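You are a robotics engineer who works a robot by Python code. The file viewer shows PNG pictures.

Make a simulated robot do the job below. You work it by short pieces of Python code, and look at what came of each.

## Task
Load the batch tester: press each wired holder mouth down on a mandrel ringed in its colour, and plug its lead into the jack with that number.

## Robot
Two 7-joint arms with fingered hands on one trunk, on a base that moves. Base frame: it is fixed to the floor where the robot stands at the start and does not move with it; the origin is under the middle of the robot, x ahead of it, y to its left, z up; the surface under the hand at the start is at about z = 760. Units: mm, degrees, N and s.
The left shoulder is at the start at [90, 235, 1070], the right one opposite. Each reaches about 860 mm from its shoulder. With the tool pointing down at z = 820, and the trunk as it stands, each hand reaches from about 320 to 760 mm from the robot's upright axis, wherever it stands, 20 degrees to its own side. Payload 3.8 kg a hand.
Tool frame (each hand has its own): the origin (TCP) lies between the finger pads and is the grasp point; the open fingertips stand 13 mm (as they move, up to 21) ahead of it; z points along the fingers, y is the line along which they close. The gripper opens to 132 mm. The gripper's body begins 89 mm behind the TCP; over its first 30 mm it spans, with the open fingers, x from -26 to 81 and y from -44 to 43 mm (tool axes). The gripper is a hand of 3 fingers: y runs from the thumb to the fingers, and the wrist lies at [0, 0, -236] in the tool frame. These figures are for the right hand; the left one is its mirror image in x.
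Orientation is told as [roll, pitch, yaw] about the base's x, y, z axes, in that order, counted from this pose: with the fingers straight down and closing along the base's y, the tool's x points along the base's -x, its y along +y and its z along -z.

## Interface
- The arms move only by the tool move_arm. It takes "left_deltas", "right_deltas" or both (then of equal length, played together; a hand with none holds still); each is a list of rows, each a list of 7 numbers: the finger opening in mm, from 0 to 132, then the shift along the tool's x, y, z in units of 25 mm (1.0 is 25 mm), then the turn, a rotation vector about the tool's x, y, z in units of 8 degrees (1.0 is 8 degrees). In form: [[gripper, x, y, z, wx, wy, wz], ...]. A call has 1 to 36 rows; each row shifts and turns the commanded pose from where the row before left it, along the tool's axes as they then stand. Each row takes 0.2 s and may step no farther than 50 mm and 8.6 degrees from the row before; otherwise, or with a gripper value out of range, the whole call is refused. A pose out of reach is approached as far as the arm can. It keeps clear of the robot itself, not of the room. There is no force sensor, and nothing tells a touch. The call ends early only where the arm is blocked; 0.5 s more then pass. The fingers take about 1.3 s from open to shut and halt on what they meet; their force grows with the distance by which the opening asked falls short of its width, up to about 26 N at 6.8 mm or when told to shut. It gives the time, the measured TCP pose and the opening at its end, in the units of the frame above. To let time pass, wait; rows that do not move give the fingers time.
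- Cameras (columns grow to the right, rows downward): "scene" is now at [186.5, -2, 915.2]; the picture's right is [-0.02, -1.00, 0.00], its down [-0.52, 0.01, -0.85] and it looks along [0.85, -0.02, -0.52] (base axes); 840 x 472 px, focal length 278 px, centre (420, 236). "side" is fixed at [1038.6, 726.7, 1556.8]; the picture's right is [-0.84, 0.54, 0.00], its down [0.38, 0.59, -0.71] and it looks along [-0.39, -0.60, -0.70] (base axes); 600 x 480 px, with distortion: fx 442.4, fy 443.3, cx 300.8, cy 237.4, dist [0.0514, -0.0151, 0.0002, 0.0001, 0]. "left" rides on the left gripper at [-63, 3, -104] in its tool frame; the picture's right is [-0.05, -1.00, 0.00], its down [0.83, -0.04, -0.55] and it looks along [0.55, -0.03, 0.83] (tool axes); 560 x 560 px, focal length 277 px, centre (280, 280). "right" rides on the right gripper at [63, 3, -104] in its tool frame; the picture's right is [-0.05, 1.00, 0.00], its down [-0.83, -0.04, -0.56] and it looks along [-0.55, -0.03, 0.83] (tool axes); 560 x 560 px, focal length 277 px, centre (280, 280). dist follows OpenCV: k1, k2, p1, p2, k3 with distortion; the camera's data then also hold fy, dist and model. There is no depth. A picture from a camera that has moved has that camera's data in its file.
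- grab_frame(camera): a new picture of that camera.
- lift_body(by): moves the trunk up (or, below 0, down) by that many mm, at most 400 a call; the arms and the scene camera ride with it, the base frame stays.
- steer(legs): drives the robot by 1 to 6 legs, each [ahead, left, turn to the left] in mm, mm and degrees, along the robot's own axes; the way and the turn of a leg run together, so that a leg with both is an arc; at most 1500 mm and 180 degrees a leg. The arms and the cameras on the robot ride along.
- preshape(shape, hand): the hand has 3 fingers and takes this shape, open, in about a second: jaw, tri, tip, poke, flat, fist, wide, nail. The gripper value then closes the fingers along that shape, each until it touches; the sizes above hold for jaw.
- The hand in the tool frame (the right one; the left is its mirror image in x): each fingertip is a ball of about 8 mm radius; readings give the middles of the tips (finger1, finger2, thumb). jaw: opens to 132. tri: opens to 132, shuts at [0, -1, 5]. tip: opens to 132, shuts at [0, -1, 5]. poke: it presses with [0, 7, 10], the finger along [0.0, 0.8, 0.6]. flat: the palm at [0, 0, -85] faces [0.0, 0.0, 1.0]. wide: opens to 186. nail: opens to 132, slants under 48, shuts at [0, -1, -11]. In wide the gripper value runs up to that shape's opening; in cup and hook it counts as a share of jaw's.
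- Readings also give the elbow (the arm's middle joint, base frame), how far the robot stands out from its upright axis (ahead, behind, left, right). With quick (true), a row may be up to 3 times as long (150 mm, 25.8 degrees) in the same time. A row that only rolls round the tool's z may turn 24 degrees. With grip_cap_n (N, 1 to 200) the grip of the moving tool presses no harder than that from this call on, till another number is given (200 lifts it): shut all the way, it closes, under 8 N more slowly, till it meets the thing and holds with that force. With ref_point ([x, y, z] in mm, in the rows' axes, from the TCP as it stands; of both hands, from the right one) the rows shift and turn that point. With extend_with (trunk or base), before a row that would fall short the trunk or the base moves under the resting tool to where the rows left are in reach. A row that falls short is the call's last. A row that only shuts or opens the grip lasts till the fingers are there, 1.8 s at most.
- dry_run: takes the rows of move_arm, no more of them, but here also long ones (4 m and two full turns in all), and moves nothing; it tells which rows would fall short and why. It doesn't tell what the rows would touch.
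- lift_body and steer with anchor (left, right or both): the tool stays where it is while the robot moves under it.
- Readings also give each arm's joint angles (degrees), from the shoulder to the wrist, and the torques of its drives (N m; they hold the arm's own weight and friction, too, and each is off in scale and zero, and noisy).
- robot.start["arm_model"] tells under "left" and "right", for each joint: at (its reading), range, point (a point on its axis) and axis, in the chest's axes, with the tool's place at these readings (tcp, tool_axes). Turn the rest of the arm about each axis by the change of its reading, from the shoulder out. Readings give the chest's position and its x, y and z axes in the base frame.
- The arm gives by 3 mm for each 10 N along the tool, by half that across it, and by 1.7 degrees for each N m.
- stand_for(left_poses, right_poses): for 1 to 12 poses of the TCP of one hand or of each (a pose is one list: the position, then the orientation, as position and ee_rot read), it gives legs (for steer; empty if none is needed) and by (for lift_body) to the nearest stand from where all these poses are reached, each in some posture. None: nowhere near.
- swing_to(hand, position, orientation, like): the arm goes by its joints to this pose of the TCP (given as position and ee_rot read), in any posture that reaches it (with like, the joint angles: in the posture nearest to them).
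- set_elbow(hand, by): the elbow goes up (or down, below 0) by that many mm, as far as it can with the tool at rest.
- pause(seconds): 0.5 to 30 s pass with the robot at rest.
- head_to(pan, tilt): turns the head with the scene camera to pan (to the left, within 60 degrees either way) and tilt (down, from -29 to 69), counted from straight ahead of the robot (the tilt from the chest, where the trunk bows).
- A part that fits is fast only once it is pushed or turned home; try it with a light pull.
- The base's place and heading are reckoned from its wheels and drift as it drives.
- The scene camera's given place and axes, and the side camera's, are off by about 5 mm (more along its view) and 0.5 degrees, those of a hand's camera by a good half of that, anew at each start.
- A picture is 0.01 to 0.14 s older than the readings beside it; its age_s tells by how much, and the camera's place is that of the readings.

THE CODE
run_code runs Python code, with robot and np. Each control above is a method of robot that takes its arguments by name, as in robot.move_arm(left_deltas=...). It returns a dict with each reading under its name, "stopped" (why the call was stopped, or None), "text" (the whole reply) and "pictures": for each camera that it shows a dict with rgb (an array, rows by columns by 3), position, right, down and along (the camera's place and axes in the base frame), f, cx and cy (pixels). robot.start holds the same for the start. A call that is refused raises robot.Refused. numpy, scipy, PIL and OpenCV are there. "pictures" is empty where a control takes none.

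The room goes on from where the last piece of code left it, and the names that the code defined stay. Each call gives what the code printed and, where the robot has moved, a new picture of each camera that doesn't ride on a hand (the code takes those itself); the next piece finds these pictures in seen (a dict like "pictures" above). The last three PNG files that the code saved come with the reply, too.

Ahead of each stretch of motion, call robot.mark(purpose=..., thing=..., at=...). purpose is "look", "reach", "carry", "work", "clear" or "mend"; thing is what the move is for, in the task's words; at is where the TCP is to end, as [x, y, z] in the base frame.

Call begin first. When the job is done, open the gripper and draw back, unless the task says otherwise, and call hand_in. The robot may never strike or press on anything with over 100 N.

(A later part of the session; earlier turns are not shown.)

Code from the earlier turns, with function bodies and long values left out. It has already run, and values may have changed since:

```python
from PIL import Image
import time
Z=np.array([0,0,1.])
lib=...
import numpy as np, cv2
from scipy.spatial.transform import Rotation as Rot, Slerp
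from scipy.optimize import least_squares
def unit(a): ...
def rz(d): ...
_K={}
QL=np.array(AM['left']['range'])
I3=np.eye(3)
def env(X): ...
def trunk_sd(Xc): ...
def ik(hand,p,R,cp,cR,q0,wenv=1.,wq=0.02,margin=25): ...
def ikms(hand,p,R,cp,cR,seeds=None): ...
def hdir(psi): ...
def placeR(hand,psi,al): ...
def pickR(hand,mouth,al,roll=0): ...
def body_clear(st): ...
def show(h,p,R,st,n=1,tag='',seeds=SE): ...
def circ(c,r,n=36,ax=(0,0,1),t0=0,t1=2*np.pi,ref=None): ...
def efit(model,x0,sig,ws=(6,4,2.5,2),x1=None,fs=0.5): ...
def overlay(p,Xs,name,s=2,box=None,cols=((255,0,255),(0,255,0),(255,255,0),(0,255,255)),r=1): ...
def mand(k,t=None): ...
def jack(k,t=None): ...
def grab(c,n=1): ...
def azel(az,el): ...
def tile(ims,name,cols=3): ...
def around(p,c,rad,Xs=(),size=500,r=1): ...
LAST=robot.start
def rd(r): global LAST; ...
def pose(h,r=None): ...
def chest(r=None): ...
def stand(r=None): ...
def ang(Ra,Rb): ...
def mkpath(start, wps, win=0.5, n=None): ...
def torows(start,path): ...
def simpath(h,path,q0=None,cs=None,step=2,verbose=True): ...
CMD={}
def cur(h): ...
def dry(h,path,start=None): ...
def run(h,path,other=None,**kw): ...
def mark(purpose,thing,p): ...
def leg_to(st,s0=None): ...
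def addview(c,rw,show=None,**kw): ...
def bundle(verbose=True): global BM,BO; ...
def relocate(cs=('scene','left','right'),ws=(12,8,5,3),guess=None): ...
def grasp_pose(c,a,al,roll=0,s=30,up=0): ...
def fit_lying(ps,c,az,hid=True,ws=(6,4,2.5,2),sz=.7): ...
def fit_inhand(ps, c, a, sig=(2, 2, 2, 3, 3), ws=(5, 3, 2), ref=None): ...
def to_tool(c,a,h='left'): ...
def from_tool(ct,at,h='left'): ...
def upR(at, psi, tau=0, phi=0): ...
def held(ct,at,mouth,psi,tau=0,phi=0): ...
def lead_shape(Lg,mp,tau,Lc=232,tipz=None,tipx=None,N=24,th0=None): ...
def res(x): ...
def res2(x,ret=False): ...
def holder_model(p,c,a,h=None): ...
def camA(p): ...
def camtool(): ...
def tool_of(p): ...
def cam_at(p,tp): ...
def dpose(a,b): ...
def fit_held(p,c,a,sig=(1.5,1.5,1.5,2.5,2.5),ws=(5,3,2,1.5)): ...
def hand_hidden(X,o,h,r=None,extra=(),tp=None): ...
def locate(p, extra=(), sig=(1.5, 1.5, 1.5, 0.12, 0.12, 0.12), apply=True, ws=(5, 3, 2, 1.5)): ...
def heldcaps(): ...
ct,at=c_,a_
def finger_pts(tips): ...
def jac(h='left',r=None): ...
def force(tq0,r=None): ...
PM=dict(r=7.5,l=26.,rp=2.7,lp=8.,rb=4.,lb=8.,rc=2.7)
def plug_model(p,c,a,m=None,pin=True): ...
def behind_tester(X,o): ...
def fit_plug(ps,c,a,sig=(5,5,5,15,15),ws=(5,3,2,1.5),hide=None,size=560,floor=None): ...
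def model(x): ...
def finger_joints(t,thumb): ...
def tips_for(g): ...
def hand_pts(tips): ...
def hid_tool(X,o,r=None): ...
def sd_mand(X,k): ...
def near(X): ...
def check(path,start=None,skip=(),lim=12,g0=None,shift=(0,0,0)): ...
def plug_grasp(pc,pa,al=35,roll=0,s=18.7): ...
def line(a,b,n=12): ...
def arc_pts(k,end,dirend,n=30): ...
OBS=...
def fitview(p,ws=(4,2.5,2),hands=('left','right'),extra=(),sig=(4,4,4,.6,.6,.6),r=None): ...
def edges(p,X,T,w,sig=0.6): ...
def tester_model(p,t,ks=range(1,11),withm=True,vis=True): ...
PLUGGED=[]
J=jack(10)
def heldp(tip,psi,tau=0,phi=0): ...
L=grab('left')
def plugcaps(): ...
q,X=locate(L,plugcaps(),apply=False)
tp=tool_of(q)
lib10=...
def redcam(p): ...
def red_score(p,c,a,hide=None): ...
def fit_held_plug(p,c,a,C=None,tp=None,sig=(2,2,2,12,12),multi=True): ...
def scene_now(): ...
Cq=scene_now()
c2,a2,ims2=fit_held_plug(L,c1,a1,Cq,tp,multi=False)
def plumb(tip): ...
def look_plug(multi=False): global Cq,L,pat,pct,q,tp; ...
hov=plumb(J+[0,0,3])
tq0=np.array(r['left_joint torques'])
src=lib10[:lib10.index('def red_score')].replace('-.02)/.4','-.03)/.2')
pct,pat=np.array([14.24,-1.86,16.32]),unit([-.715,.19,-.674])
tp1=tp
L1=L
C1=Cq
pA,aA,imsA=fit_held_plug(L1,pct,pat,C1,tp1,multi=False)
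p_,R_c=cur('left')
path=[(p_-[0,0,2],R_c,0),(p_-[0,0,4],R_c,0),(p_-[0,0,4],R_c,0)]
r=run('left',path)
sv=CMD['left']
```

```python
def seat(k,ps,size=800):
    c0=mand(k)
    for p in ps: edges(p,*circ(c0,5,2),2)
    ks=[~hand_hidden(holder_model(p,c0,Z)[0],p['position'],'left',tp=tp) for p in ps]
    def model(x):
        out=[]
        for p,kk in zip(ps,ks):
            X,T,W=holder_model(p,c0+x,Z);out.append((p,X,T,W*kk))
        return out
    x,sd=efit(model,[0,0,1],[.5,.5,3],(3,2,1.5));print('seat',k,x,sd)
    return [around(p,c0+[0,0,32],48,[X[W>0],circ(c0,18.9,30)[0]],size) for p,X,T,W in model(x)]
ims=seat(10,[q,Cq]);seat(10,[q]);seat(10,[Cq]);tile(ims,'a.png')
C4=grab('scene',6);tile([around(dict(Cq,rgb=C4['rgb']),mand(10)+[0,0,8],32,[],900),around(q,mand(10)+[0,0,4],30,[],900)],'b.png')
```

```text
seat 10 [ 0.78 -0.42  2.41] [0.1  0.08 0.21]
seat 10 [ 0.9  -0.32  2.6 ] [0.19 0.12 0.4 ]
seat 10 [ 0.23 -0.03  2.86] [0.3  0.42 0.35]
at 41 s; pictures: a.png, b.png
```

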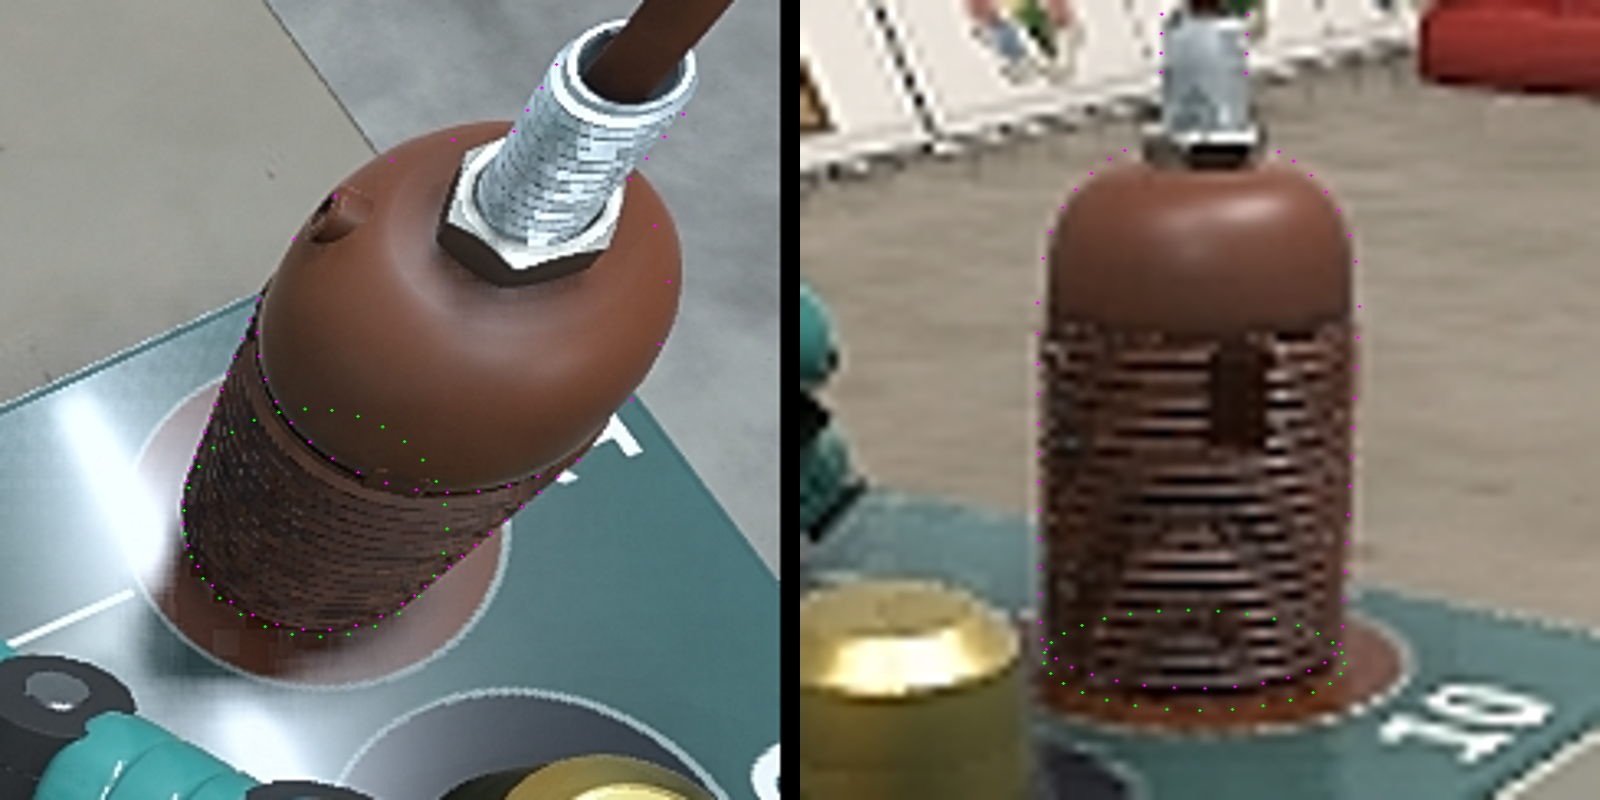

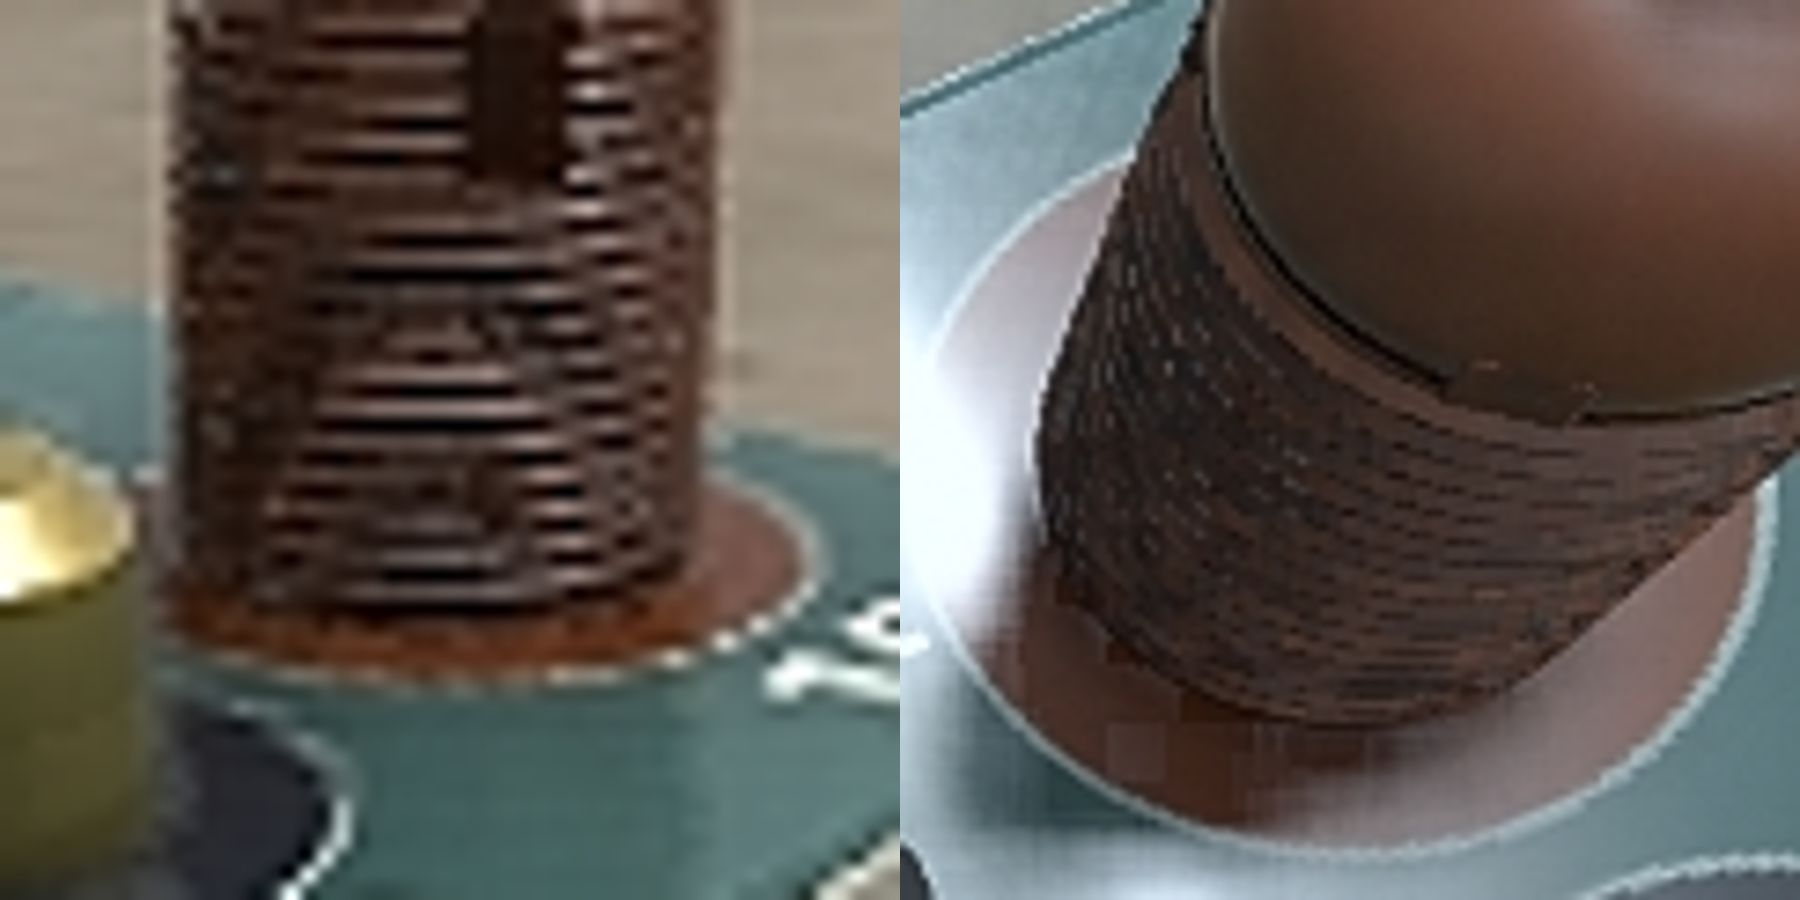

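```python
def neutral(tp):
    # commanded pose that takes the load off, given the true pose
    p,R=cur('left');return np.array([p[0],p[1],tp[0][2]]),R
def loop_pts(k):
    return arc_pts(k,jack(k)+[0,0,35],unit([.25,0,1])*1.0,30)*[1,1,1]+0
def loop_pts(k):
    t=np.linspace(0,1,30)[:,None];a=mand(k)+[0,0,75];e=jack(k)+[0,0,35];b=a+[0,0,105];c=e+[35,0,150]
    return (1-t)**3*a+3*t*(1-t)**2*b+3*t*t*(1-t)*c+t**3*e
PLUGGED[:]=[10]
HP={'K1':[365,438,0],'K2':[355.9,614.2,.6],'K3':[522,551,3],'K4':[482.9,654.2,-1.1],'W1':[470.6,755.6,-7.3],'W2':[613.6,495.4,-4.6],'W3':[557.3,141,-89.9],'B2':[1011.1,350.1,-89.9],'B3':[968,149.8,-89.7]}
def hc(n): return np.array([HP[n][0],HP[n][1],778.7]),hdir(HP[n][2])
def set_obs(skip=()):
    global OBS
    OBS={n:(line(hc(n)[0]+8*hc(n)[1],hc(n)[0]+45*hc(n)[1],6),19.5) for n in HP if n not in skip}
    for k in PLUGGED: OBS['loop%d'%k]=(loop_pts(k),3);OBS['plug%d'%k]=(line(jack(k),jack(k)+[0,0,24],6),7.5)
set_obs()
overlay(Cq,[loop_pts(10)],'a.png',5,(330,20,490,200))
pn,Rn=neutral(tp)
pg,Rg=grasp_pose(*hc('K3'),27,0,s=31,up=.5);pre=pg-65*Rg[:,2]
Rm=Slerp([0,1],Rot.from_matrix([Rn,Rg]));print(ang(Rn,Rg))
path1=[(pn-[0,0,3],Rn,0),(pn,Rn,0),(pn,Rn,26)]
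path2=mkpath((pn,Rn),[(pn-35*Rn[:,2]+[0,0,8],Rn,26,130),([570,30,915],Rm(.22).as_matrix(),54,235),([625,290,915],Rm(.58).as_matrix(),54,235),(pre+[10,-40,35],Rm(.95).as_matrix(),54,235),(pre,Rg,54,160)],win=.6)
check(path1+path2,g0=26);simpath('left',path2,step=3);dry('left',path1+path2+[(pg,Rg,54)])
```

```text
136.59041457843034
hand clearance {'tester': (-0.9, 0, [12, 21, 5]), 'loop10': (3.3, 5, [-12, 21, 5]), 'plug10': (4.7, 0, [-12, 21, 5])}
2 [ 489. -166.  858.] [ 103.   76.  -82.  127. -125.   36.  -60.] e0.0 ('arcs', 'cam', 39) [ 686.  247. 1091.]
5 [536. -51. 894.] [ 105.  100.  -80.  140. -104.   38.  -63.] e0.0 ('tester', 'hand', 136) [ 669.  371. 1142.]
8 [579.  72. 915.] [108. 126. -82. 143. -75.  46. -78.] e0.0 ('tester', 'hand', 177) [ 595.  491. 1170.]
11 [605. 196. 915.] [110. 145. -86. 140. -61.  62. -83.] e0.1 ('box', 'hand', 167) [ 510.  558. 1170.]
14 [621. 314. 910.] [108. 147. -90. 126. -58.  81. -79.] e33.5 ('board', 'cam', 129) [ 499.  562. 1173.]
17 [608. 419. 893.] [  63.  147.  -90.  113.  -35.   68. -100.] e50.1 ('box', 'cam', 86) [ 507.  488. 1275.]
20 [593. 517. 869.] [   8.  147.  -91.  111.    8.   58. -136.] e3.9 ('box', 'cam', 136) [ 572.  356. 1293.]
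23 [585. 554. 841.] [   5.  140.  -92.  107.    9.   56. -134.] e0.0 ('table', 'cam', 126) [ 595.  375. 1266.]
28 rows; every row is in reach
left fingertips at the last pose, as now bent (base frame): [[730.0, 323.0, 772.0], [710.0, 329.0, 783.0], [714.0, 305.0, 780.0]]
at 41 s; pictures: scene, side, a.png
```

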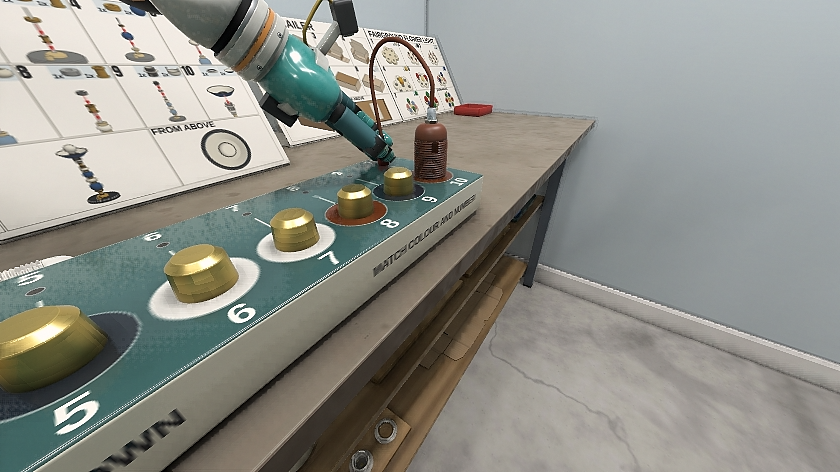

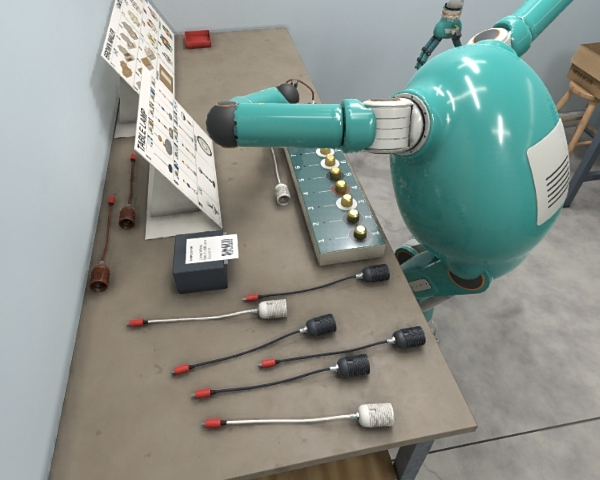

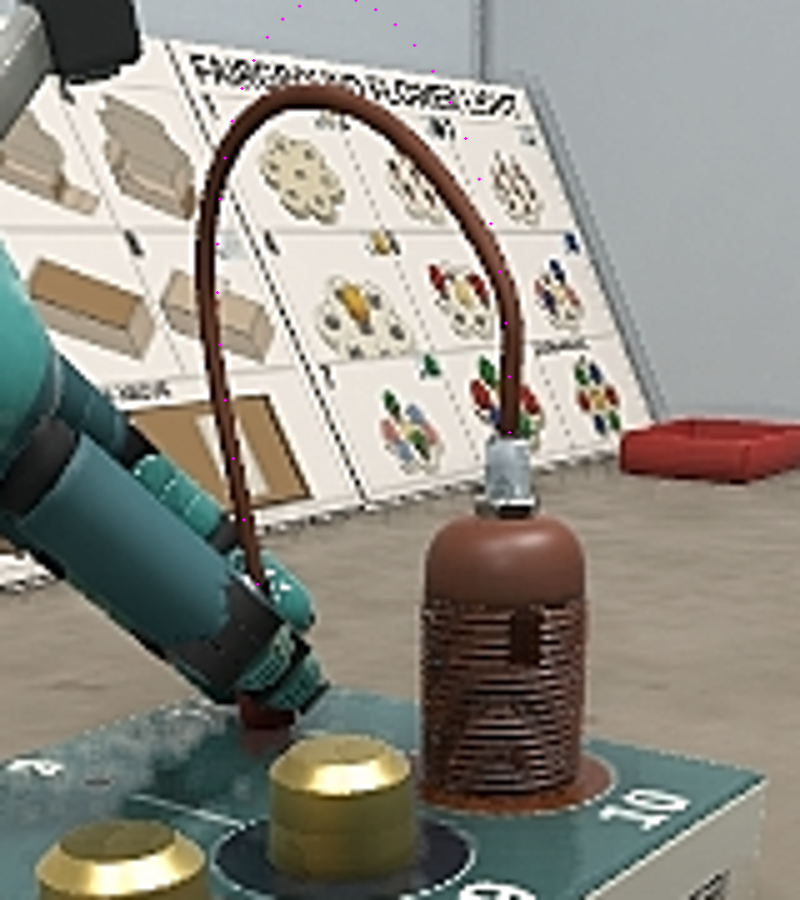

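```python
def loop_pts(k):
    t=np.linspace(0,1,30)[:,None];a=mand(k)+[0,0,75];e=jack(k)+[0,0,35];b=a+[0,0,80];c=e+[35,0,135]
    return (1-t)**3*a+3*t*(1-t)**2*b+3*t*t*(1-t)*c+t**3*e
src=lib[lib.index('def clear'):lib.index('def ik(')].replace("out={k:v-sp[:,3] for k,v in d.items()}","out={k:v-sp[:,3] for k,v in d.items() if k!='arcs'}");exec(src)
SE=[[100,60,-80,90,-100,70,0],[40,80,-20,100,-70,80,-30]]
for st in [(135,320,-47),(140,300,-40)]:
    print(st,body_clear(st))
    show('left',*grasp_pose(*hc('K3'),27),st,1,'K3')
    show('left',*grasp_pose(*hc('B2'),15,-22),st,1,'B2')
    show('left',*grasp_pose(*hc('B3'),-45,-15),st,1,'B3')
    show('left',*grasp_pose(*hc('W3'),22,0),st,1,'W3')
    for k in (9,8,7): show('left',mand(k)+[0,0,32],placeR('left',-72,27),st,1,'place %d'%k)
    for v in (-140,-100): show('left',[560,v,780],pickR('left',azel(35,-32),35),st,1,'plug %d'%v)
    for k in (9,7): show('left',jack(k)+[0,0,22],placeR('left',-104,42),st,1,'jack %d'%k)
```

```text
(135, 320, -47) ({'table': 48, 'tester': 62}, 'knee u', 364, 'shoulder', array([ 352.,  443., 1058.]))
K3 [-40.  60.  52. 124. -80. 100. -39.] err 0.0 ('table', 'cam', 67) elb [ 441.  757. 1036.]
B2 [ 74.  67. -29.  50.  44. -87.  44.] err 0.0 ('board', 'fore', 19) elb [681. 432. 991.]
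B3 [ 66.  66. -26.  50. 103. -52.  20.] err 0.0 ('board', 'cam', 15) elb [673. 453. 967.]
W3 [104.  53. -79. 100. -84. 100. -63.] err 0.0 ('tester', 'cam', 45) elb [ 666.  295. 1052.]
place 9 [ 146.   16. -129.  116. -158.   67.   57.] err 0.1 ('mand', 'hand', 26) elb [ 478.  139. 1203.]
place 8 [ 148.   17. -131.  128. -161.   76.   63.] err 0.1 ('mand', 'hand', 26) elb [ 477.  143. 1215.]
place 7 [ 152.   12. -136.  139. -162.   84.   75.] err 0.1 ('trunk', 'fore', 18) elb [ 445.  137. 1226.]
plug -140 [ 102.   14.  -43.   45.   52. -100.   35.] err 0.0 ('tester', 'cam', 52) elb [530. 150. 989.]
plug -100 [ 107.   30.  -71.   64.  -99.   90. -131.] err 0.0 ('tester', 'cam', 52) elb [ 592.  189. 1030.]
jack 9 [  83.   43.  -51.  105. -125.   56.  -73.] err 0.0 ('box', 'upper', 50) elb [640. 303. 938.]
jack 7 [  66.   56.  -40.  129. -126.   61.  -70.] err 0.0 ('box', 'upper', 25) elb [655. 411. 917.]
(140, 300, -40) ({'table': 50, 'tester': 63}, 'knee u', 368, 'shoulder', array([ 341.,  449., 1058.]))
K3 [-34.  68.  48. 122. -79. 100. -39.] err 0.0 ('table', 'cam', 67) elb [ 442.  757. 1035.]
B2 [  97.   67.  -77.   45. -109.   74. -131.] err 0.0 ('board', 'fore', 19) elb [ 681.  423. 1048.]
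B3 [ 72.  54. -14.  45.  85. -61.  18.] err 0.0 ('board', 'cam', 15) elb [658. 428. 944.]
W3 [107.  46. -81.  97. -84. 100. -65.] err 0.0 ('tester', 'cam', 45) elb [ 656.  299. 1054.]
place 9 [ 140.   16. -119.  115. -160.   69.   45.] err 0.1 ('mand', 'hand', 26) elb [ 515.  157. 1173.]
place 8 [ 151.   10. -130.  127. -161.   73.   65.] err 0.1 ('mand', 'hand', 26) elb [ 464.  151. 1220.]
place 7 [ 154.    7. -134.  138. -163.   82.   75.] err 0.1 ('trunk', 'fore', 4) elb [ 443.  147. 1228.]
plug -140 [ 104.    4.  -36.   38.   43. -100.   30.] err 0.0 ('tester', 'cam', 52) elb [506. 148. 991.]
plug -100 [ 101.   17.  -54.   59.   63. -100.   43.] err 0.0 ('tester', 'cam', 52) elb [565. 190. 986.]
jack 9 [  85.   36.  -53.  102. -124.   57.  -76.] err 0.0 ('box', 'upper', 52) elb [626. 307. 930.]
jack 7 [  70.   50.  -44.  126. -125.   62.  -73.] err 0.0 ('box', 'upper', 27) elb [641. 415. 909.]
at 41 s; pictures: none, as the robot has not moved
```

```python
def xfer(pR,sa,sb):
    R=rz(sb[2]-sa[2]);return R@(np.array(pR[0])-[sa[0],sa[1],0])+[sb[0],sb[1],0],R@pR[1]
def arcway(a,b,g,ts=(.25,.5,.75),bulge=0,lift=0,sp=235,ease=None):
    # waypoints that take the wrist round the left shoulder
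    cp,cR=chest();sh=cp+cR@[20,243,0];Rm=Slerp([0,1],Rot.from_matrix([a[1],b[1]]));out=[]
    wa,wb=[x[0]-236*x[1][:,2]-sh for x in (a,b)];az=[np.arctan2(w[1],w[0]) for w in (wa,wb)];rr=[np.hypot(*w[:2]) for w in (wa,wb)]
    for t in ts:
        R=Rm(t).as_matrix();s=4*t*(1-t);A=az[0]+(az[1]-az[0])*t;r_=rr[0]+(rr[1]-rr[0])*t+bulge*s
        p=sh+[r_*np.cos(A),r_*np.sin(A),0]+236*R[:,2];p[2]=a[0][2]+(b[0][2]-a[0][2])*t+lift*s;out.append((p,R,g,sp))
    return out
set_obs();st3=np.array([130,375,-50.]);s0=stand()
pre2=xfer((pre,Rg),st3,s0);ret=(pn-45*Rn[:,2]+[0,0,4],Rn)
path2=mkpath((pn,Rn),[(*ret,26,130)]+arcway(ret,pre2,54,bulge=10,lift=35)+[(*pre2,54,200)],win=.6)
check(path1+path2,g0=26);simpath('left',path2,step=3);dry('left',path1+path2)
```

```text
hand clearance {'tester': (-0.9, 0, [12, 21, 5]), 'loop10': (3.3, 5, [-12, 21, 5]), 'plug10': (4.7, 0, [-12, 21, 5])}
2 [ 490. -169.  856.] [ 103.   76.  -82.  126. -125.   36.  -60.] e0.0 ('tester', 'hand', 86) [ 685.  245. 1090.]
5 [ 555. -101.  878.] [ 105.   90.  -81.  129. -103.   40.  -63.] e0.0 ('tester', 'hand', 127) [ 682.  320. 1127.]
8 [616. -16. 886.] [106. 104. -81. 127. -82.  49. -65.] e0.0 ('board', 'hand', 162) [ 661.  389. 1149.]
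11 [650.  84. 887.] [106. 116. -82. 126. -69.  60. -64.] e0.0 ('board', 'cam', 122) [ 628.  450. 1164.]
14 [649. 190. 878.] [102. 128. -85. 125. -62.  69. -59.] e0.0 ('board', 'cam', 89) [ 585.  499. 1177.]
17 [623. 289. 860.] [ 96. 138. -91. 126. -57.  74. -53.] e0.0 ('box', 'cam', 83) [ 541.  528. 1195.]
20 [590. 364. 842.] [ 86. 144. -97. 125. -54.  74. -51.] e0.0 ('box', 'cam', 50) [ 514.  531. 1220.]
21 [589. 367. 841.] [ 83. 143. -95. 125. -52.  72. -53.] e0.0 ('box', 'cam', 49) [ 515.  525. 1228.]
25 rows; every row is in reach
left fingertips at the last pose, as now bent (base frame): [[697.0, 137.0, 830.0], [677.0, 144.0, 841.0], [680.0, 120.0, 838.0]]
at 41 s; pictures: scene, side
```

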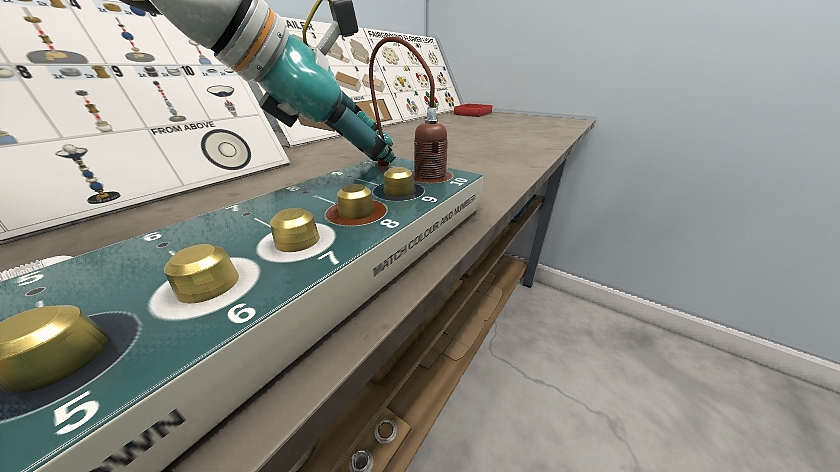

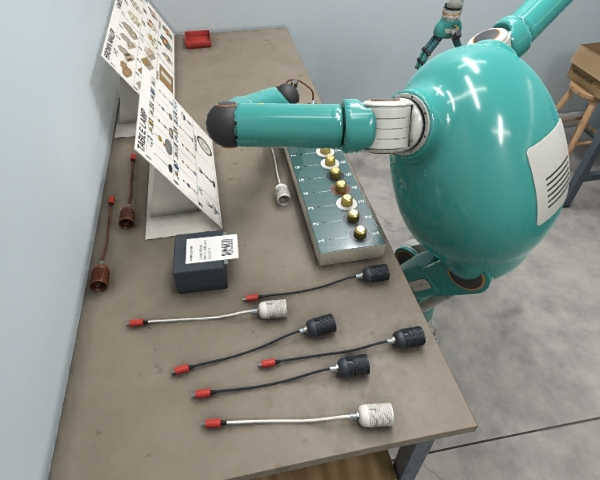

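```python
def dry_ok(path,extra=()):
    rows=torows(cur('left'),list(path)+list(extra))
    if len(rows)>36: rows=torows(cur('left'),(list(path)+list(extra))[::-1][::2][::-1])
    t=robot.dry_run(left_deltas=rows)['text'].split('\n')[0];print(len(path),'rows:',t);assert t.startswith('every')
dry_ok(path1+path2,[(*xfer((pg,Rg),st3,s0),54)])
mark('clear','plug of the brown holder',ret[0])
r=run('left',path1+path2)
def go_stand(st):
    lg=leg_to(st);print('leg',np.round(lg,1));r=rd(robot.steer(legs=[lg]));print({k:v for k,v in r.items() if 'cut' in k},r['stopped'],stand());CMD.clear()
def refresh(cs=('scene','left'),ws=(8,5,3,2),guess=None):
    Rw=relocate(cs=cs,ws=ws,guess=guess);ims=[]
    for c in Rw: addview(c,Rw[c],ims)
    bundle(False);print('stand',stand(),body_clear(stand()))
    a=tool_of(grab('left'));b=pose('left');CMD['left']=((a[0]+b[0])/2,Rot.from_matrix([a[1],b[1]]).mean().as_matrix());return ims
mark('reach','black holder',pg)
go_stand(st3)
ims=refresh(cs=('scene',));Image.fromarray(ims[0]).save('a.png')
L=cam_at(grab('left'),cur('left'))
x,sd,im=fit_lying([L],hc('K3')[0],HP['K3'][2]);print(x,sd);tile([overlay(L,[],None,1.6)]+im,'b.png')
```

```text
25 rows: every row is in reach
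t 47.5 stopped None | tcp [583.45 367.08 838.87] z [-0.45  0.   -0.89] grip 52.8 q [92.3, 144.7, -100.7, 126.4, -56.8, 75.7, -48.4] elb [ 509.  544. 1207.]
   off cmd [-5.34 -0.24 -2.43] 0.22 deg
leg [-119.6  102.1    3.7]
{} None [130.4  376.93 -50.33]
drift [-0.14 -0.02  0.05] [0.1  0.07 0.04]
scene n 531 d [-0.15 -0.43 -0.07 -0.09  0.05 -0.09] med 0.24
stand [130.14 376.68 -50.28] ({'table': 50, 'tester': 69}, 'knee u', 359, 'shoulder', array([ 354.,  487., 1058.]))
[523.6  549.58 778.52   6.19] [0.52 0.14 0.41 0.18]
at 49 s; pictures: scene, side, a.png, b.png
```

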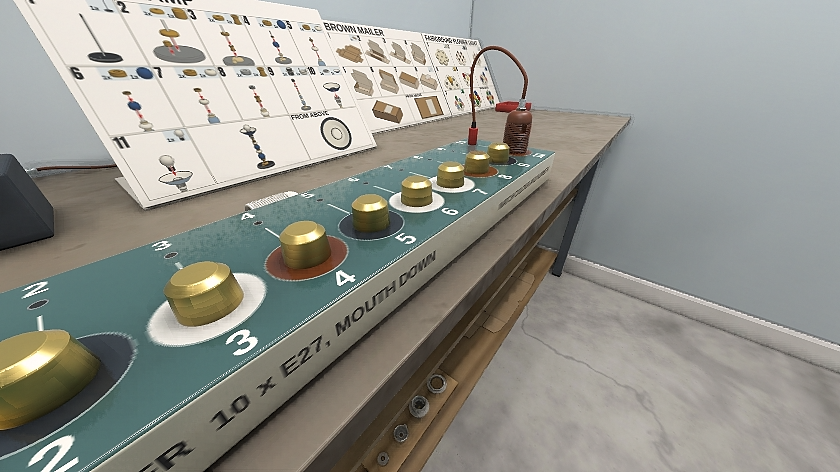

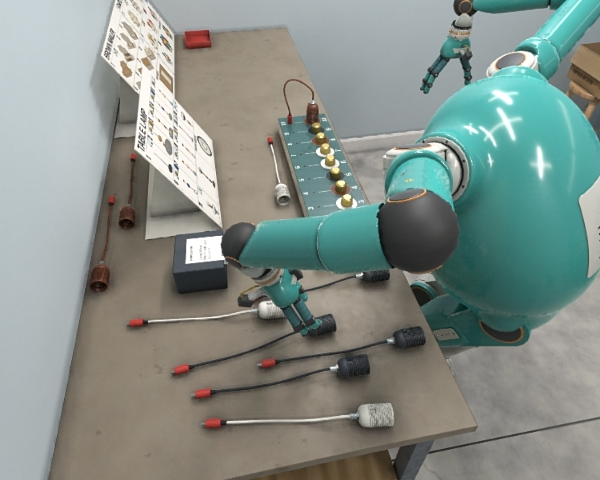

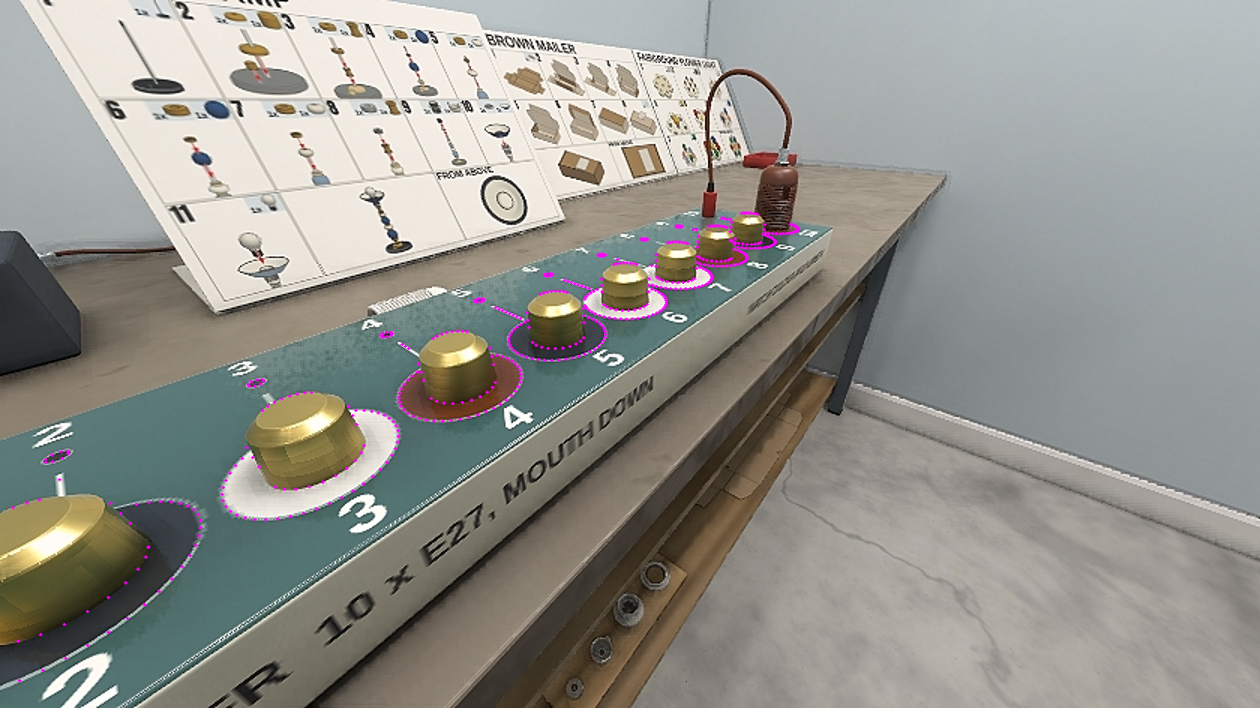

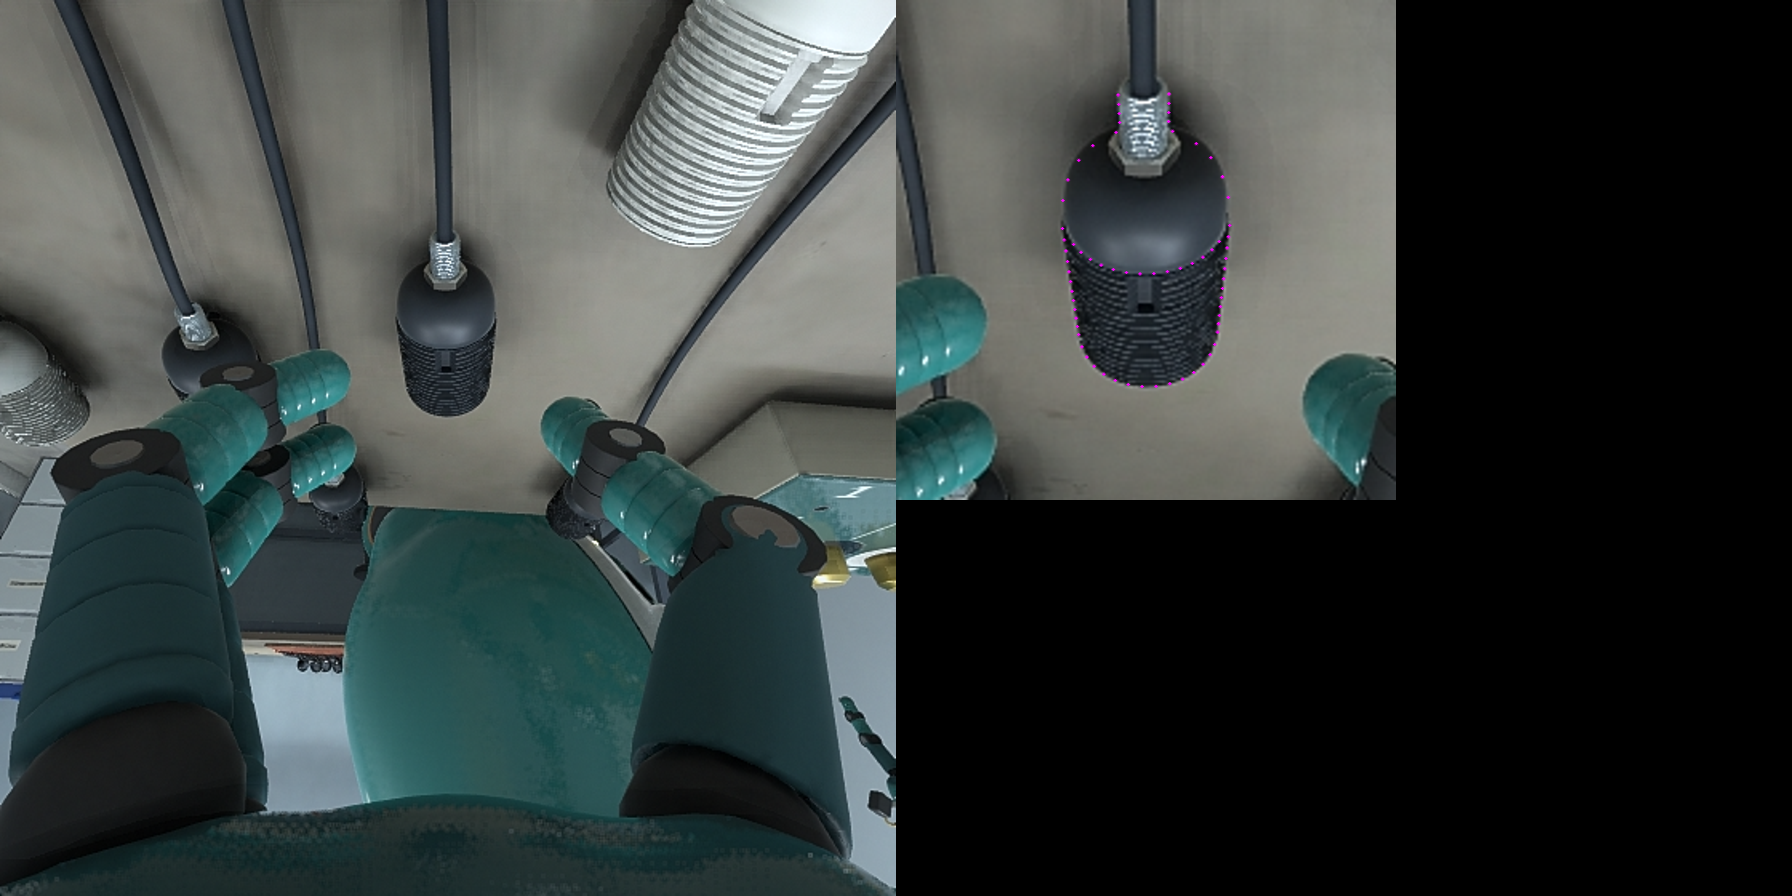

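```python
def take(n,x,al=27,roll=0,s=31,g=54,up=.5,thing='holder',du=(0,0,0)):
    global pg,Rg,ct,at,L
    c,a=x[:3].copy(),hdir(x[3]);c[2]=778.7*.5+x[2]*.5;pg,Rg=grasp_pose(c+np.array(du),a,al,roll,s=s,up=up)
    path=mkpath(cur('left'),[(pg-25*Rg[:,2],Rg,g,130),(pg,Rg,g,75)],win=.4);HP.pop(n);set_obs();check(path)
    path+=[(pg,Rg,g),(pg,Rg,0)];dry_ok(path);mark('reach',thing,pg)
    r=run('left',path);print(r['left_fingertips']);L=grab('left')
    ct,at,im=fit_held(L,Rg.T@(c-pg),Rg.T@a);return im
im=take('K3',x,thing='black holder');tile([im],'a.png')
def plug_pred(path,phis=None):
    out=[]
    for p,R,g in path:
        a=R@at;n=p+R@(ct+72*at);tau=np.degrees(np.arccos(a[2]));h=unit([a[0],a[1],0])
        out.append(n+h*np.interp(tau,[0,14,40,65,90],[135,141,150,140,115])+Z*np.interp(tau,[0,14,40,65,90],[-160,-175,-200,-220,-235]))
    return np.round(out).astype(int)
k=9;M=mand(k)
def H_(m,psi,tau,phi,sp=235): return (*held(ct,at,m,psi,tau,phi),0,sp)
wps=[(pg+[8,0,45],Rg,0,160),H_([600,560,900],-3,62,10),H_([650,470,985],-28,38,15),H_([610,230,985],-48,28,28),H_(M+[100,115,72],-62,22,40),H_(M+[32,38,40],-70,9,42,150),H_(M+[0,0,30],-72,0,0,80)]
path=mkpath(cur('left'),wps,win=.6);check(path);simpath('left',path,step=3);print(plug_pred(path)[2::3].tolist());dry('left',path+[(*held(ct,at,M,-72),0)])
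check([(*held(ct,at,M,-72),46)],held(ct,at,M+[0,0,1],-72),skip=('m9',))
```

```text
hand clearance {'table': (5.6, 5, [-12, 35, 5])}
8 rows: every row is in reach
t 52.1 stopped None | tcp [555.52 552.24 783.58] z [-0.45 -0.05 -0.89] grip 30.5 q [93.1, 140.7, -112.8, 129.0, -62.4, 63.5, -45.0] elb [ 513.  723. 1198.]
   off cmd [-1.03 -0.9   0.28] 0.13 deg
[[-11.8, 25.5, 5.4], [12.0, 25.5, 5.1], [0.5, -22.4, 4.3]]
held change [-1.11  1.4   0.59  0.11 -0.1 ] sd [0.44 0.06 0.51 0.27 0.13] -> [26.26  1.34 19.86] [-0.89  0.   -0.46] alpha 27.1 mid [-0.44  1.4   6.19]
hand clearance {'table': (6.7, 0, [-12, 24, 5])}
2 [568. 554. 827.] [  85.  146. -101.  130.  -56.   67.  -49.] e0.0 ('table', 'cam', 116) [ 485.  718. 1227.]
5 [612. 561. 900.] [ 96. 147. -90. 124. -60.  77. -43.] e64.2 ('trunk', 'upper', 170) [ 480.  732. 1206.]
8 [644. 524. 963.] [153. 147. -90. 130. -75. 111. -26.] e79.6 ('trunk', 'upper', 168) [ 524.  739. 1058.]
11 [ 658.  451. 1012.] [170. 147. -90. 139. -78. 107. -27.] e64.1 ('trunk', 'upper', 168) [ 549.  716. 1024.]
14 [ 634.  318. 1015.] [140. 147. -90. 144. -80.  59. -38.] e42.6 ('trunk', 'upper', 168) [ 508.  749. 1088.]
17 [598. 190. 994.] [ 170.  124. -134.  144. -116.   46.  -13.] e58.8 ('trunk', 'upper', 190) [ 617.  657. 1108.]
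20 [547.  72. 946.] [ 140.   76. -120.  144. -164.   61.   48.] e31.2 ('trunk', 'fore', 138) [ 661.  432. 1207.]
23 [495. -29. 905.] [ 116.   57.  -94.  133. -164.   74.   32.] e21.1 ('mand', 'hand', 98) [ 659.  328. 1111.]
26 [441. -90. 883.] [ 148.   26. -133.  120. -164.   65.   66.] e2.0 ('mand', 'hand', 58) [ 504.  209. 1233.]
29 [ 410. -126.  873.] [ 151.   17. -132.  111. -155.   58.   59.] e0.0 ('mand', 'hand', 54) [ 457.  187. 1233.]
31 [ 404. -133.  872.] [ 151.   15. -132.  109. -153.   57.   57.] e0.0 ('mand', 'hand', 55) [ 446.  184. 1233.]
[[724, 573, 589], [785, 587, 687], [821, 554, 775], [830, 495, 843], [793, 378, 855], [744, 268, 841], [683, 160, 797], [618, 65, 762], [554, 1, 752], [516, -41, 751]]
33 rows; left hand would fall short: row 4, 5, 6, 7, 8, 9, 10, 21, 22, 23, 24, 25, 26, 27, 28, 29, 30, 31, 33 (row 4: joint 2 at its end (1 is at the shoulder); short by 23.0 mm and 5.0 degrees; another posture of the arm reaches the last pose; with extend_with the robot looks for a place from which the rows are in reach)
left fingertips at the last pose, as now bent (base frame): [[361.0, -287.0, 850.0], [362.0, -276.0, 828.0], [313.0, -278.0, 839.0]]
hand clearance {'tester': (11.0, 0, [12, 31, 5])}
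at 52 s; pictures: scene, side, a.png
```

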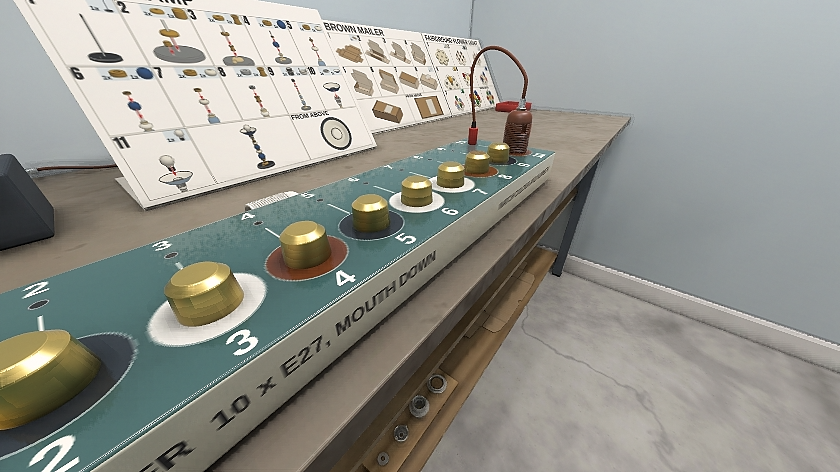

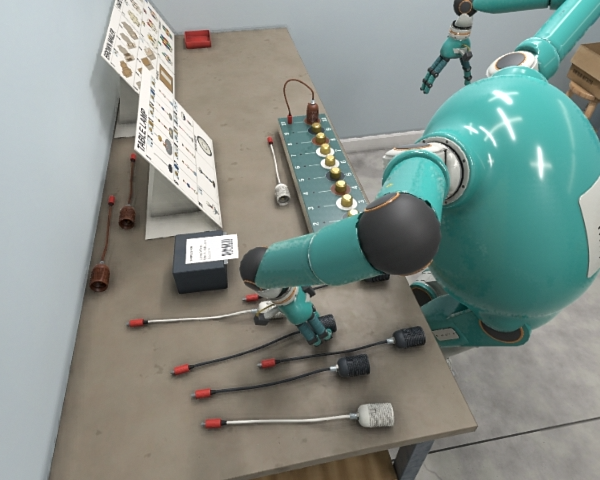

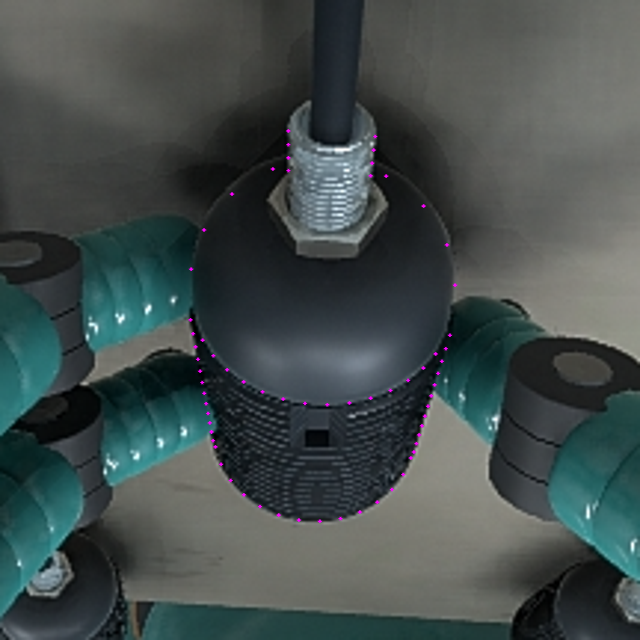

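```python
lib11=r'''
from scipy.interpolate import CubicSpline
def fkN(Q,hand='left'):
    Ks,tcp,TA=_K[hand];n=len(Q);R=np.tile(I3,(n,1,1));t=np.zeros((n,3));pts=np.zeros((n,7,3))
    for i,(p,a,K,K2,a0) in enumerate(Ks):
        pts[:,i]=R@p+t;th=np.radians(Q[:,i]-a0)[:,None,None];Ri=I3+np.sin(th)*K+(1-np.cos(th))*K2
        t=t+np.einsum('nij,nj->ni',R,p-Ri@p);R=R@Ri
    return R@tcp+t,R@TA,pts
def hang(p,R,ct,at):
    a=R@at;n=p+R@(ct+72*at);tau=np.degrees(np.arccos(np.clip(a[:,2],-1,1)));h=a*[1,1,0];h=h/(np.linalg.norm(h,axis=1,keepdims=True)+1e-6)
    return n+h*np.interp(tau,[0,14,40,65,90,120],[135,141,150,140,115,70])[:,None]+Z*np.interp(tau,[0,14,40,65,90,120],[-160,-175,-200,-220,-235,-250])[:,None],tau,h
def optpath(start,end,q0=None,cs=None,extra=None,nk=4,N=26,qend=None,zmin=835,wc=1.,margin=30,verbose=True):
    cp,cR=cs or chest();q0=np.array(LAST['left_joint angles'] if q0 is None else q0,float)
    q0=ik('left',*start,cp,cR,q0,wenv=0,wq=.05)[0]
    if qend is None: qend=ikms('left',end[0],end[1],cp,cR,[q0,[110,45,-85,105,-125,70,0]])[0][0]
    tk=np.linspace(0,1,nk+2);ts=np.linspace(0,1,N);B=CubicSpline(tk,np.eye(nk+2),bc_type='natural')(ts)
    W=np.array([1,1,.7,.8,.5,.5,.35]);ramp=np.clip(np.minimum(ts,1-ts)*6,0,1)
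    def geo(x):
        Q=B@np.vstack([q0,x.reshape(-1,7)]);t,T,pts=fkN(Q);return Q,t@cR.T+cp,cR@T,pts@cR.T+cp
    def f(x):
        Q,p,R,pts=geo(x);sp=[];rr=[]
        for s in (.6,1): sp.append(pts[:,1]+(pts[:,3]-pts[:,1])*s);rr.append(65)
        for s in (.33,.66,1): sp.append(pts[:,3]+(pts[:,5]-pts[:,3])*s);rr.append(52)
        for v,r_ in (([0,0,-180],40),([0,0,-120],44),([-66,3,-108],20),([0,0,-40],48)): sp.append(p+R@np.array(v,float));rr.append(r_)
        X=np.concatenate(sp);rad=np.repeat(rr,N);d=np.min(list(env(X).values()),0)-rad;dt=trunk_sd((X-cp)@cR)-rad
        rel=np.einsum('nji,njk->nik',R[:-1],R[1:]);w=np.degrees(Rot.from_matrix(rel).as_rotvec())
        r=[(p[-1]-end[0])*3,np.degrees(Rot.from_matrix(end[1].T@R[-1]).as_rotvec())*10,(np.diff(Q,axis=0)*W).ravel()*.8,np.diff(p,axis=0).ravel()*.15*wc,w.ravel()*.7*wc,np.diff(p,2,axis=0).ravel()*.8,
           (np.maximum(0,16-np.minimum(Q-QL[:,0],QL[:,1]-Q))*np.clip(ts*5,0,1)[:,None]).ravel()*1.2,np.maximum(0,margin-d)*.5*np.tile(ramp,len(rr)),np.maximum(0,margin-dt)*.5*np.tile(ramp,len(rr)),np.maximum(0,zmin-p[:,2])*.4*ramp,np.maximum(0,20-np.abs(Q[:,5]))*.5]
        if extra: r+=extra(ts,p,R)
        return np.concatenate(r)
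    s=least_squares(f,(q0+np.outer(tk[1:],qend-q0)).ravel(),max_nfev=40,ftol=1e-3);Q,p,R,pts=geo(s.x)
    if verbose:
        print('cost %.0f end err %.1f'%(s.cost,np.linalg.norm(p[-1]-end[0])))
        for i in range(0,N,5): print(np.round(p[i]),np.round(R[i][:,2],1),np.round(Q[i]),'elb',np.round(pts[i,3]))
    out=[]
    for i in range(1,N):
        t=ts[i];e0=(start[0]-p[0])*(1-t)+(end[0]-p[-1])*t
        dR=Rot.from_rotvec(Rot.from_matrix(start[1]@R[0].T).as_rotvec()*(1-t)+Rot.from_matrix(end[1]@R[-1].T).as_rotvec()*t).as_matrix();out.append((p[i]+e0,dR@R[i]))
    return out,Q
def carry_cost(ct,at,phi=20,vfree=None):
    def extra(ts,p,R):
        tip,tau,h=hang(p,R,ct,at);tip2=tip.copy();tip2[:,2]=np.maximum(tip[:,2],765);e=env(tip2);e2=env(tip2+[0,0,70]-h*25)
        ramp=np.clip(ts*5-.6,0,1);r=[np.maximum(0,30-np.minimum(e[k],e2[k]))*.35*ramp for k in ('box','board','wall','tester','arcs')]
        drag=np.clip((800-tip[1:,2])/30,0,1)*(tip[1:,1]>330)*np.diff(tip[:,1]);r.append(drag*.8)
        r.append(np.maximum(0,22-tau)*1.0);az=np.degrees(np.arctan2(h[:,1],h[:,0]));r.append(np.maximum(0,phi-az)*.25*np.clip(ts*3-1.5,0,1))
        return r
    return extra
'''
open('lib11.py','w').write(lib11);exec(lib11)
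t0=time.time()
up=(pg+[10,0,40],Rg);land=held(ct,at,M+[95,110,70],-52,22,40)
way,Q=optpath(up,land,extra=carry_cost(ct,at));print(time.time()-t0)
wps=[(*up,0,160)]+[(p,R,0,235) for p,R in way]+[H_(M+[32,38,40],-57,9,42,150),H_(M+[0,0,30],-58,0,0,80)]
path=mkpath(cur('left'),wps,win=.6);check(path);simpath('left',path,step=4);print(plug_pred(path)[2::3].tolist());dry('left',path+[(*held(ct,at,M-[0,0,12],-58),0)])
check([(*held(ct,at,M,-58),46)],held(ct,at,M+[0,0,1],-58),skip=('m9',))
```

```text
cost 2446 end err 0.7
[567. 553. 823.] [-0.5 -0.  -0.9] [  90.  144. -104.  128.  -57.   70.  -47.] elb [ 493.  723. 1212.]
[619. 462. 846.] [-0.4  0.  -0.9] [104. 130. -96. 125. -63.  80.  -9.] elb [ 564.  695. 1174.]
[672. 369. 873.] [-0.  0. -1.] [120. 117. -97. 127. -78.  82.  23.] elb [ 616.  647. 1158.]
[709. 274. 880.] [ 0.3  0.  -0.9] [123. 100. -97. 128. -99.  83.  43.] elb [ 661.  559. 1164.]
[628.  84. 888.] [ 0.5 -0.3 -0.8] [ 129.   70. -102.  127. -120.   78.   39.] elb [ 666.  393. 1179.]
[506. -17. 910.] [ 0.4 -0.8 -0.4] [ 139.   47. -120.  134. -160.   79.   64.] elb [ 603.  281. 1206.]
2.184711217880249
hand clearance {'table': (6.7, 0, [-12, 24, 5])}
3 [595. 506. 834.] [ 93. 137. -97. 127. -58.  74. -27.] e0.0 ('box', 'hand', 117) [ 531.  709. 1198.]
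7 [674. 366. 873.] [103. 117. -81. 127. -77.  80.  24.] e0.0 ('box', 'hand', 116) [ 616.  643. 1168.]
11 [701. 233. 882.] [ 109.   94.  -79.  128. -104.   87.   42.] e0.0 ('board', 'cam', 122) [ 674.  529. 1143.]
15 [637.  98. 887.] [ 113.   73.  -82.  128. -121.   87.   35.] e0.0 ('tester', 'hand', 143) [ 682.  414. 1127.]
19 [546.   3. 902.] [ 114.   58.  -90.  132. -152.   88.   38.] e0.0 ('mand', 'hand', 107) [ 661.  332. 1107.]
23 [458. -71. 890.] [ 126.   38. -104.  122. -158.   85.   43.] e0.0 ('mand', 'hand', 67) [ 591.  234. 1134.]
27 [ 409. -127.  874.] [ 128.   23. -104.  105. -149.   84.   32.] e0.0 ('mand', 'hand', 62) [ 526.  182. 1126.]
29 [ 402. -134.  872.] [ 128.   21. -104.  103. -148.   83.   30.] e0.0 ('mand', 'hand', 66) [ 516.  177. 1125.]
[[728, 562, 581], [794, 491, 634], [841, 440, 682], [858, 321, 705], [828, 168, 721], [757, 67, 743], [652, 76, 761], [576, 22, 754], [526, -28, 751], [541, -132, 751]]
31 rows; every row is in reach
left fingertips at the last pose, as now bent (base frame): [[362.0, -281.0, 838.0], [360.0, -270.0, 816.0], [314.0, -284.0, 827.0]]
hand clearance {'tester': (11.0, 0, [12, 31, 5]), 'm8': (5.5, 0, [21, 38, -22])}
at 52 s; pictures: scene, side
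```

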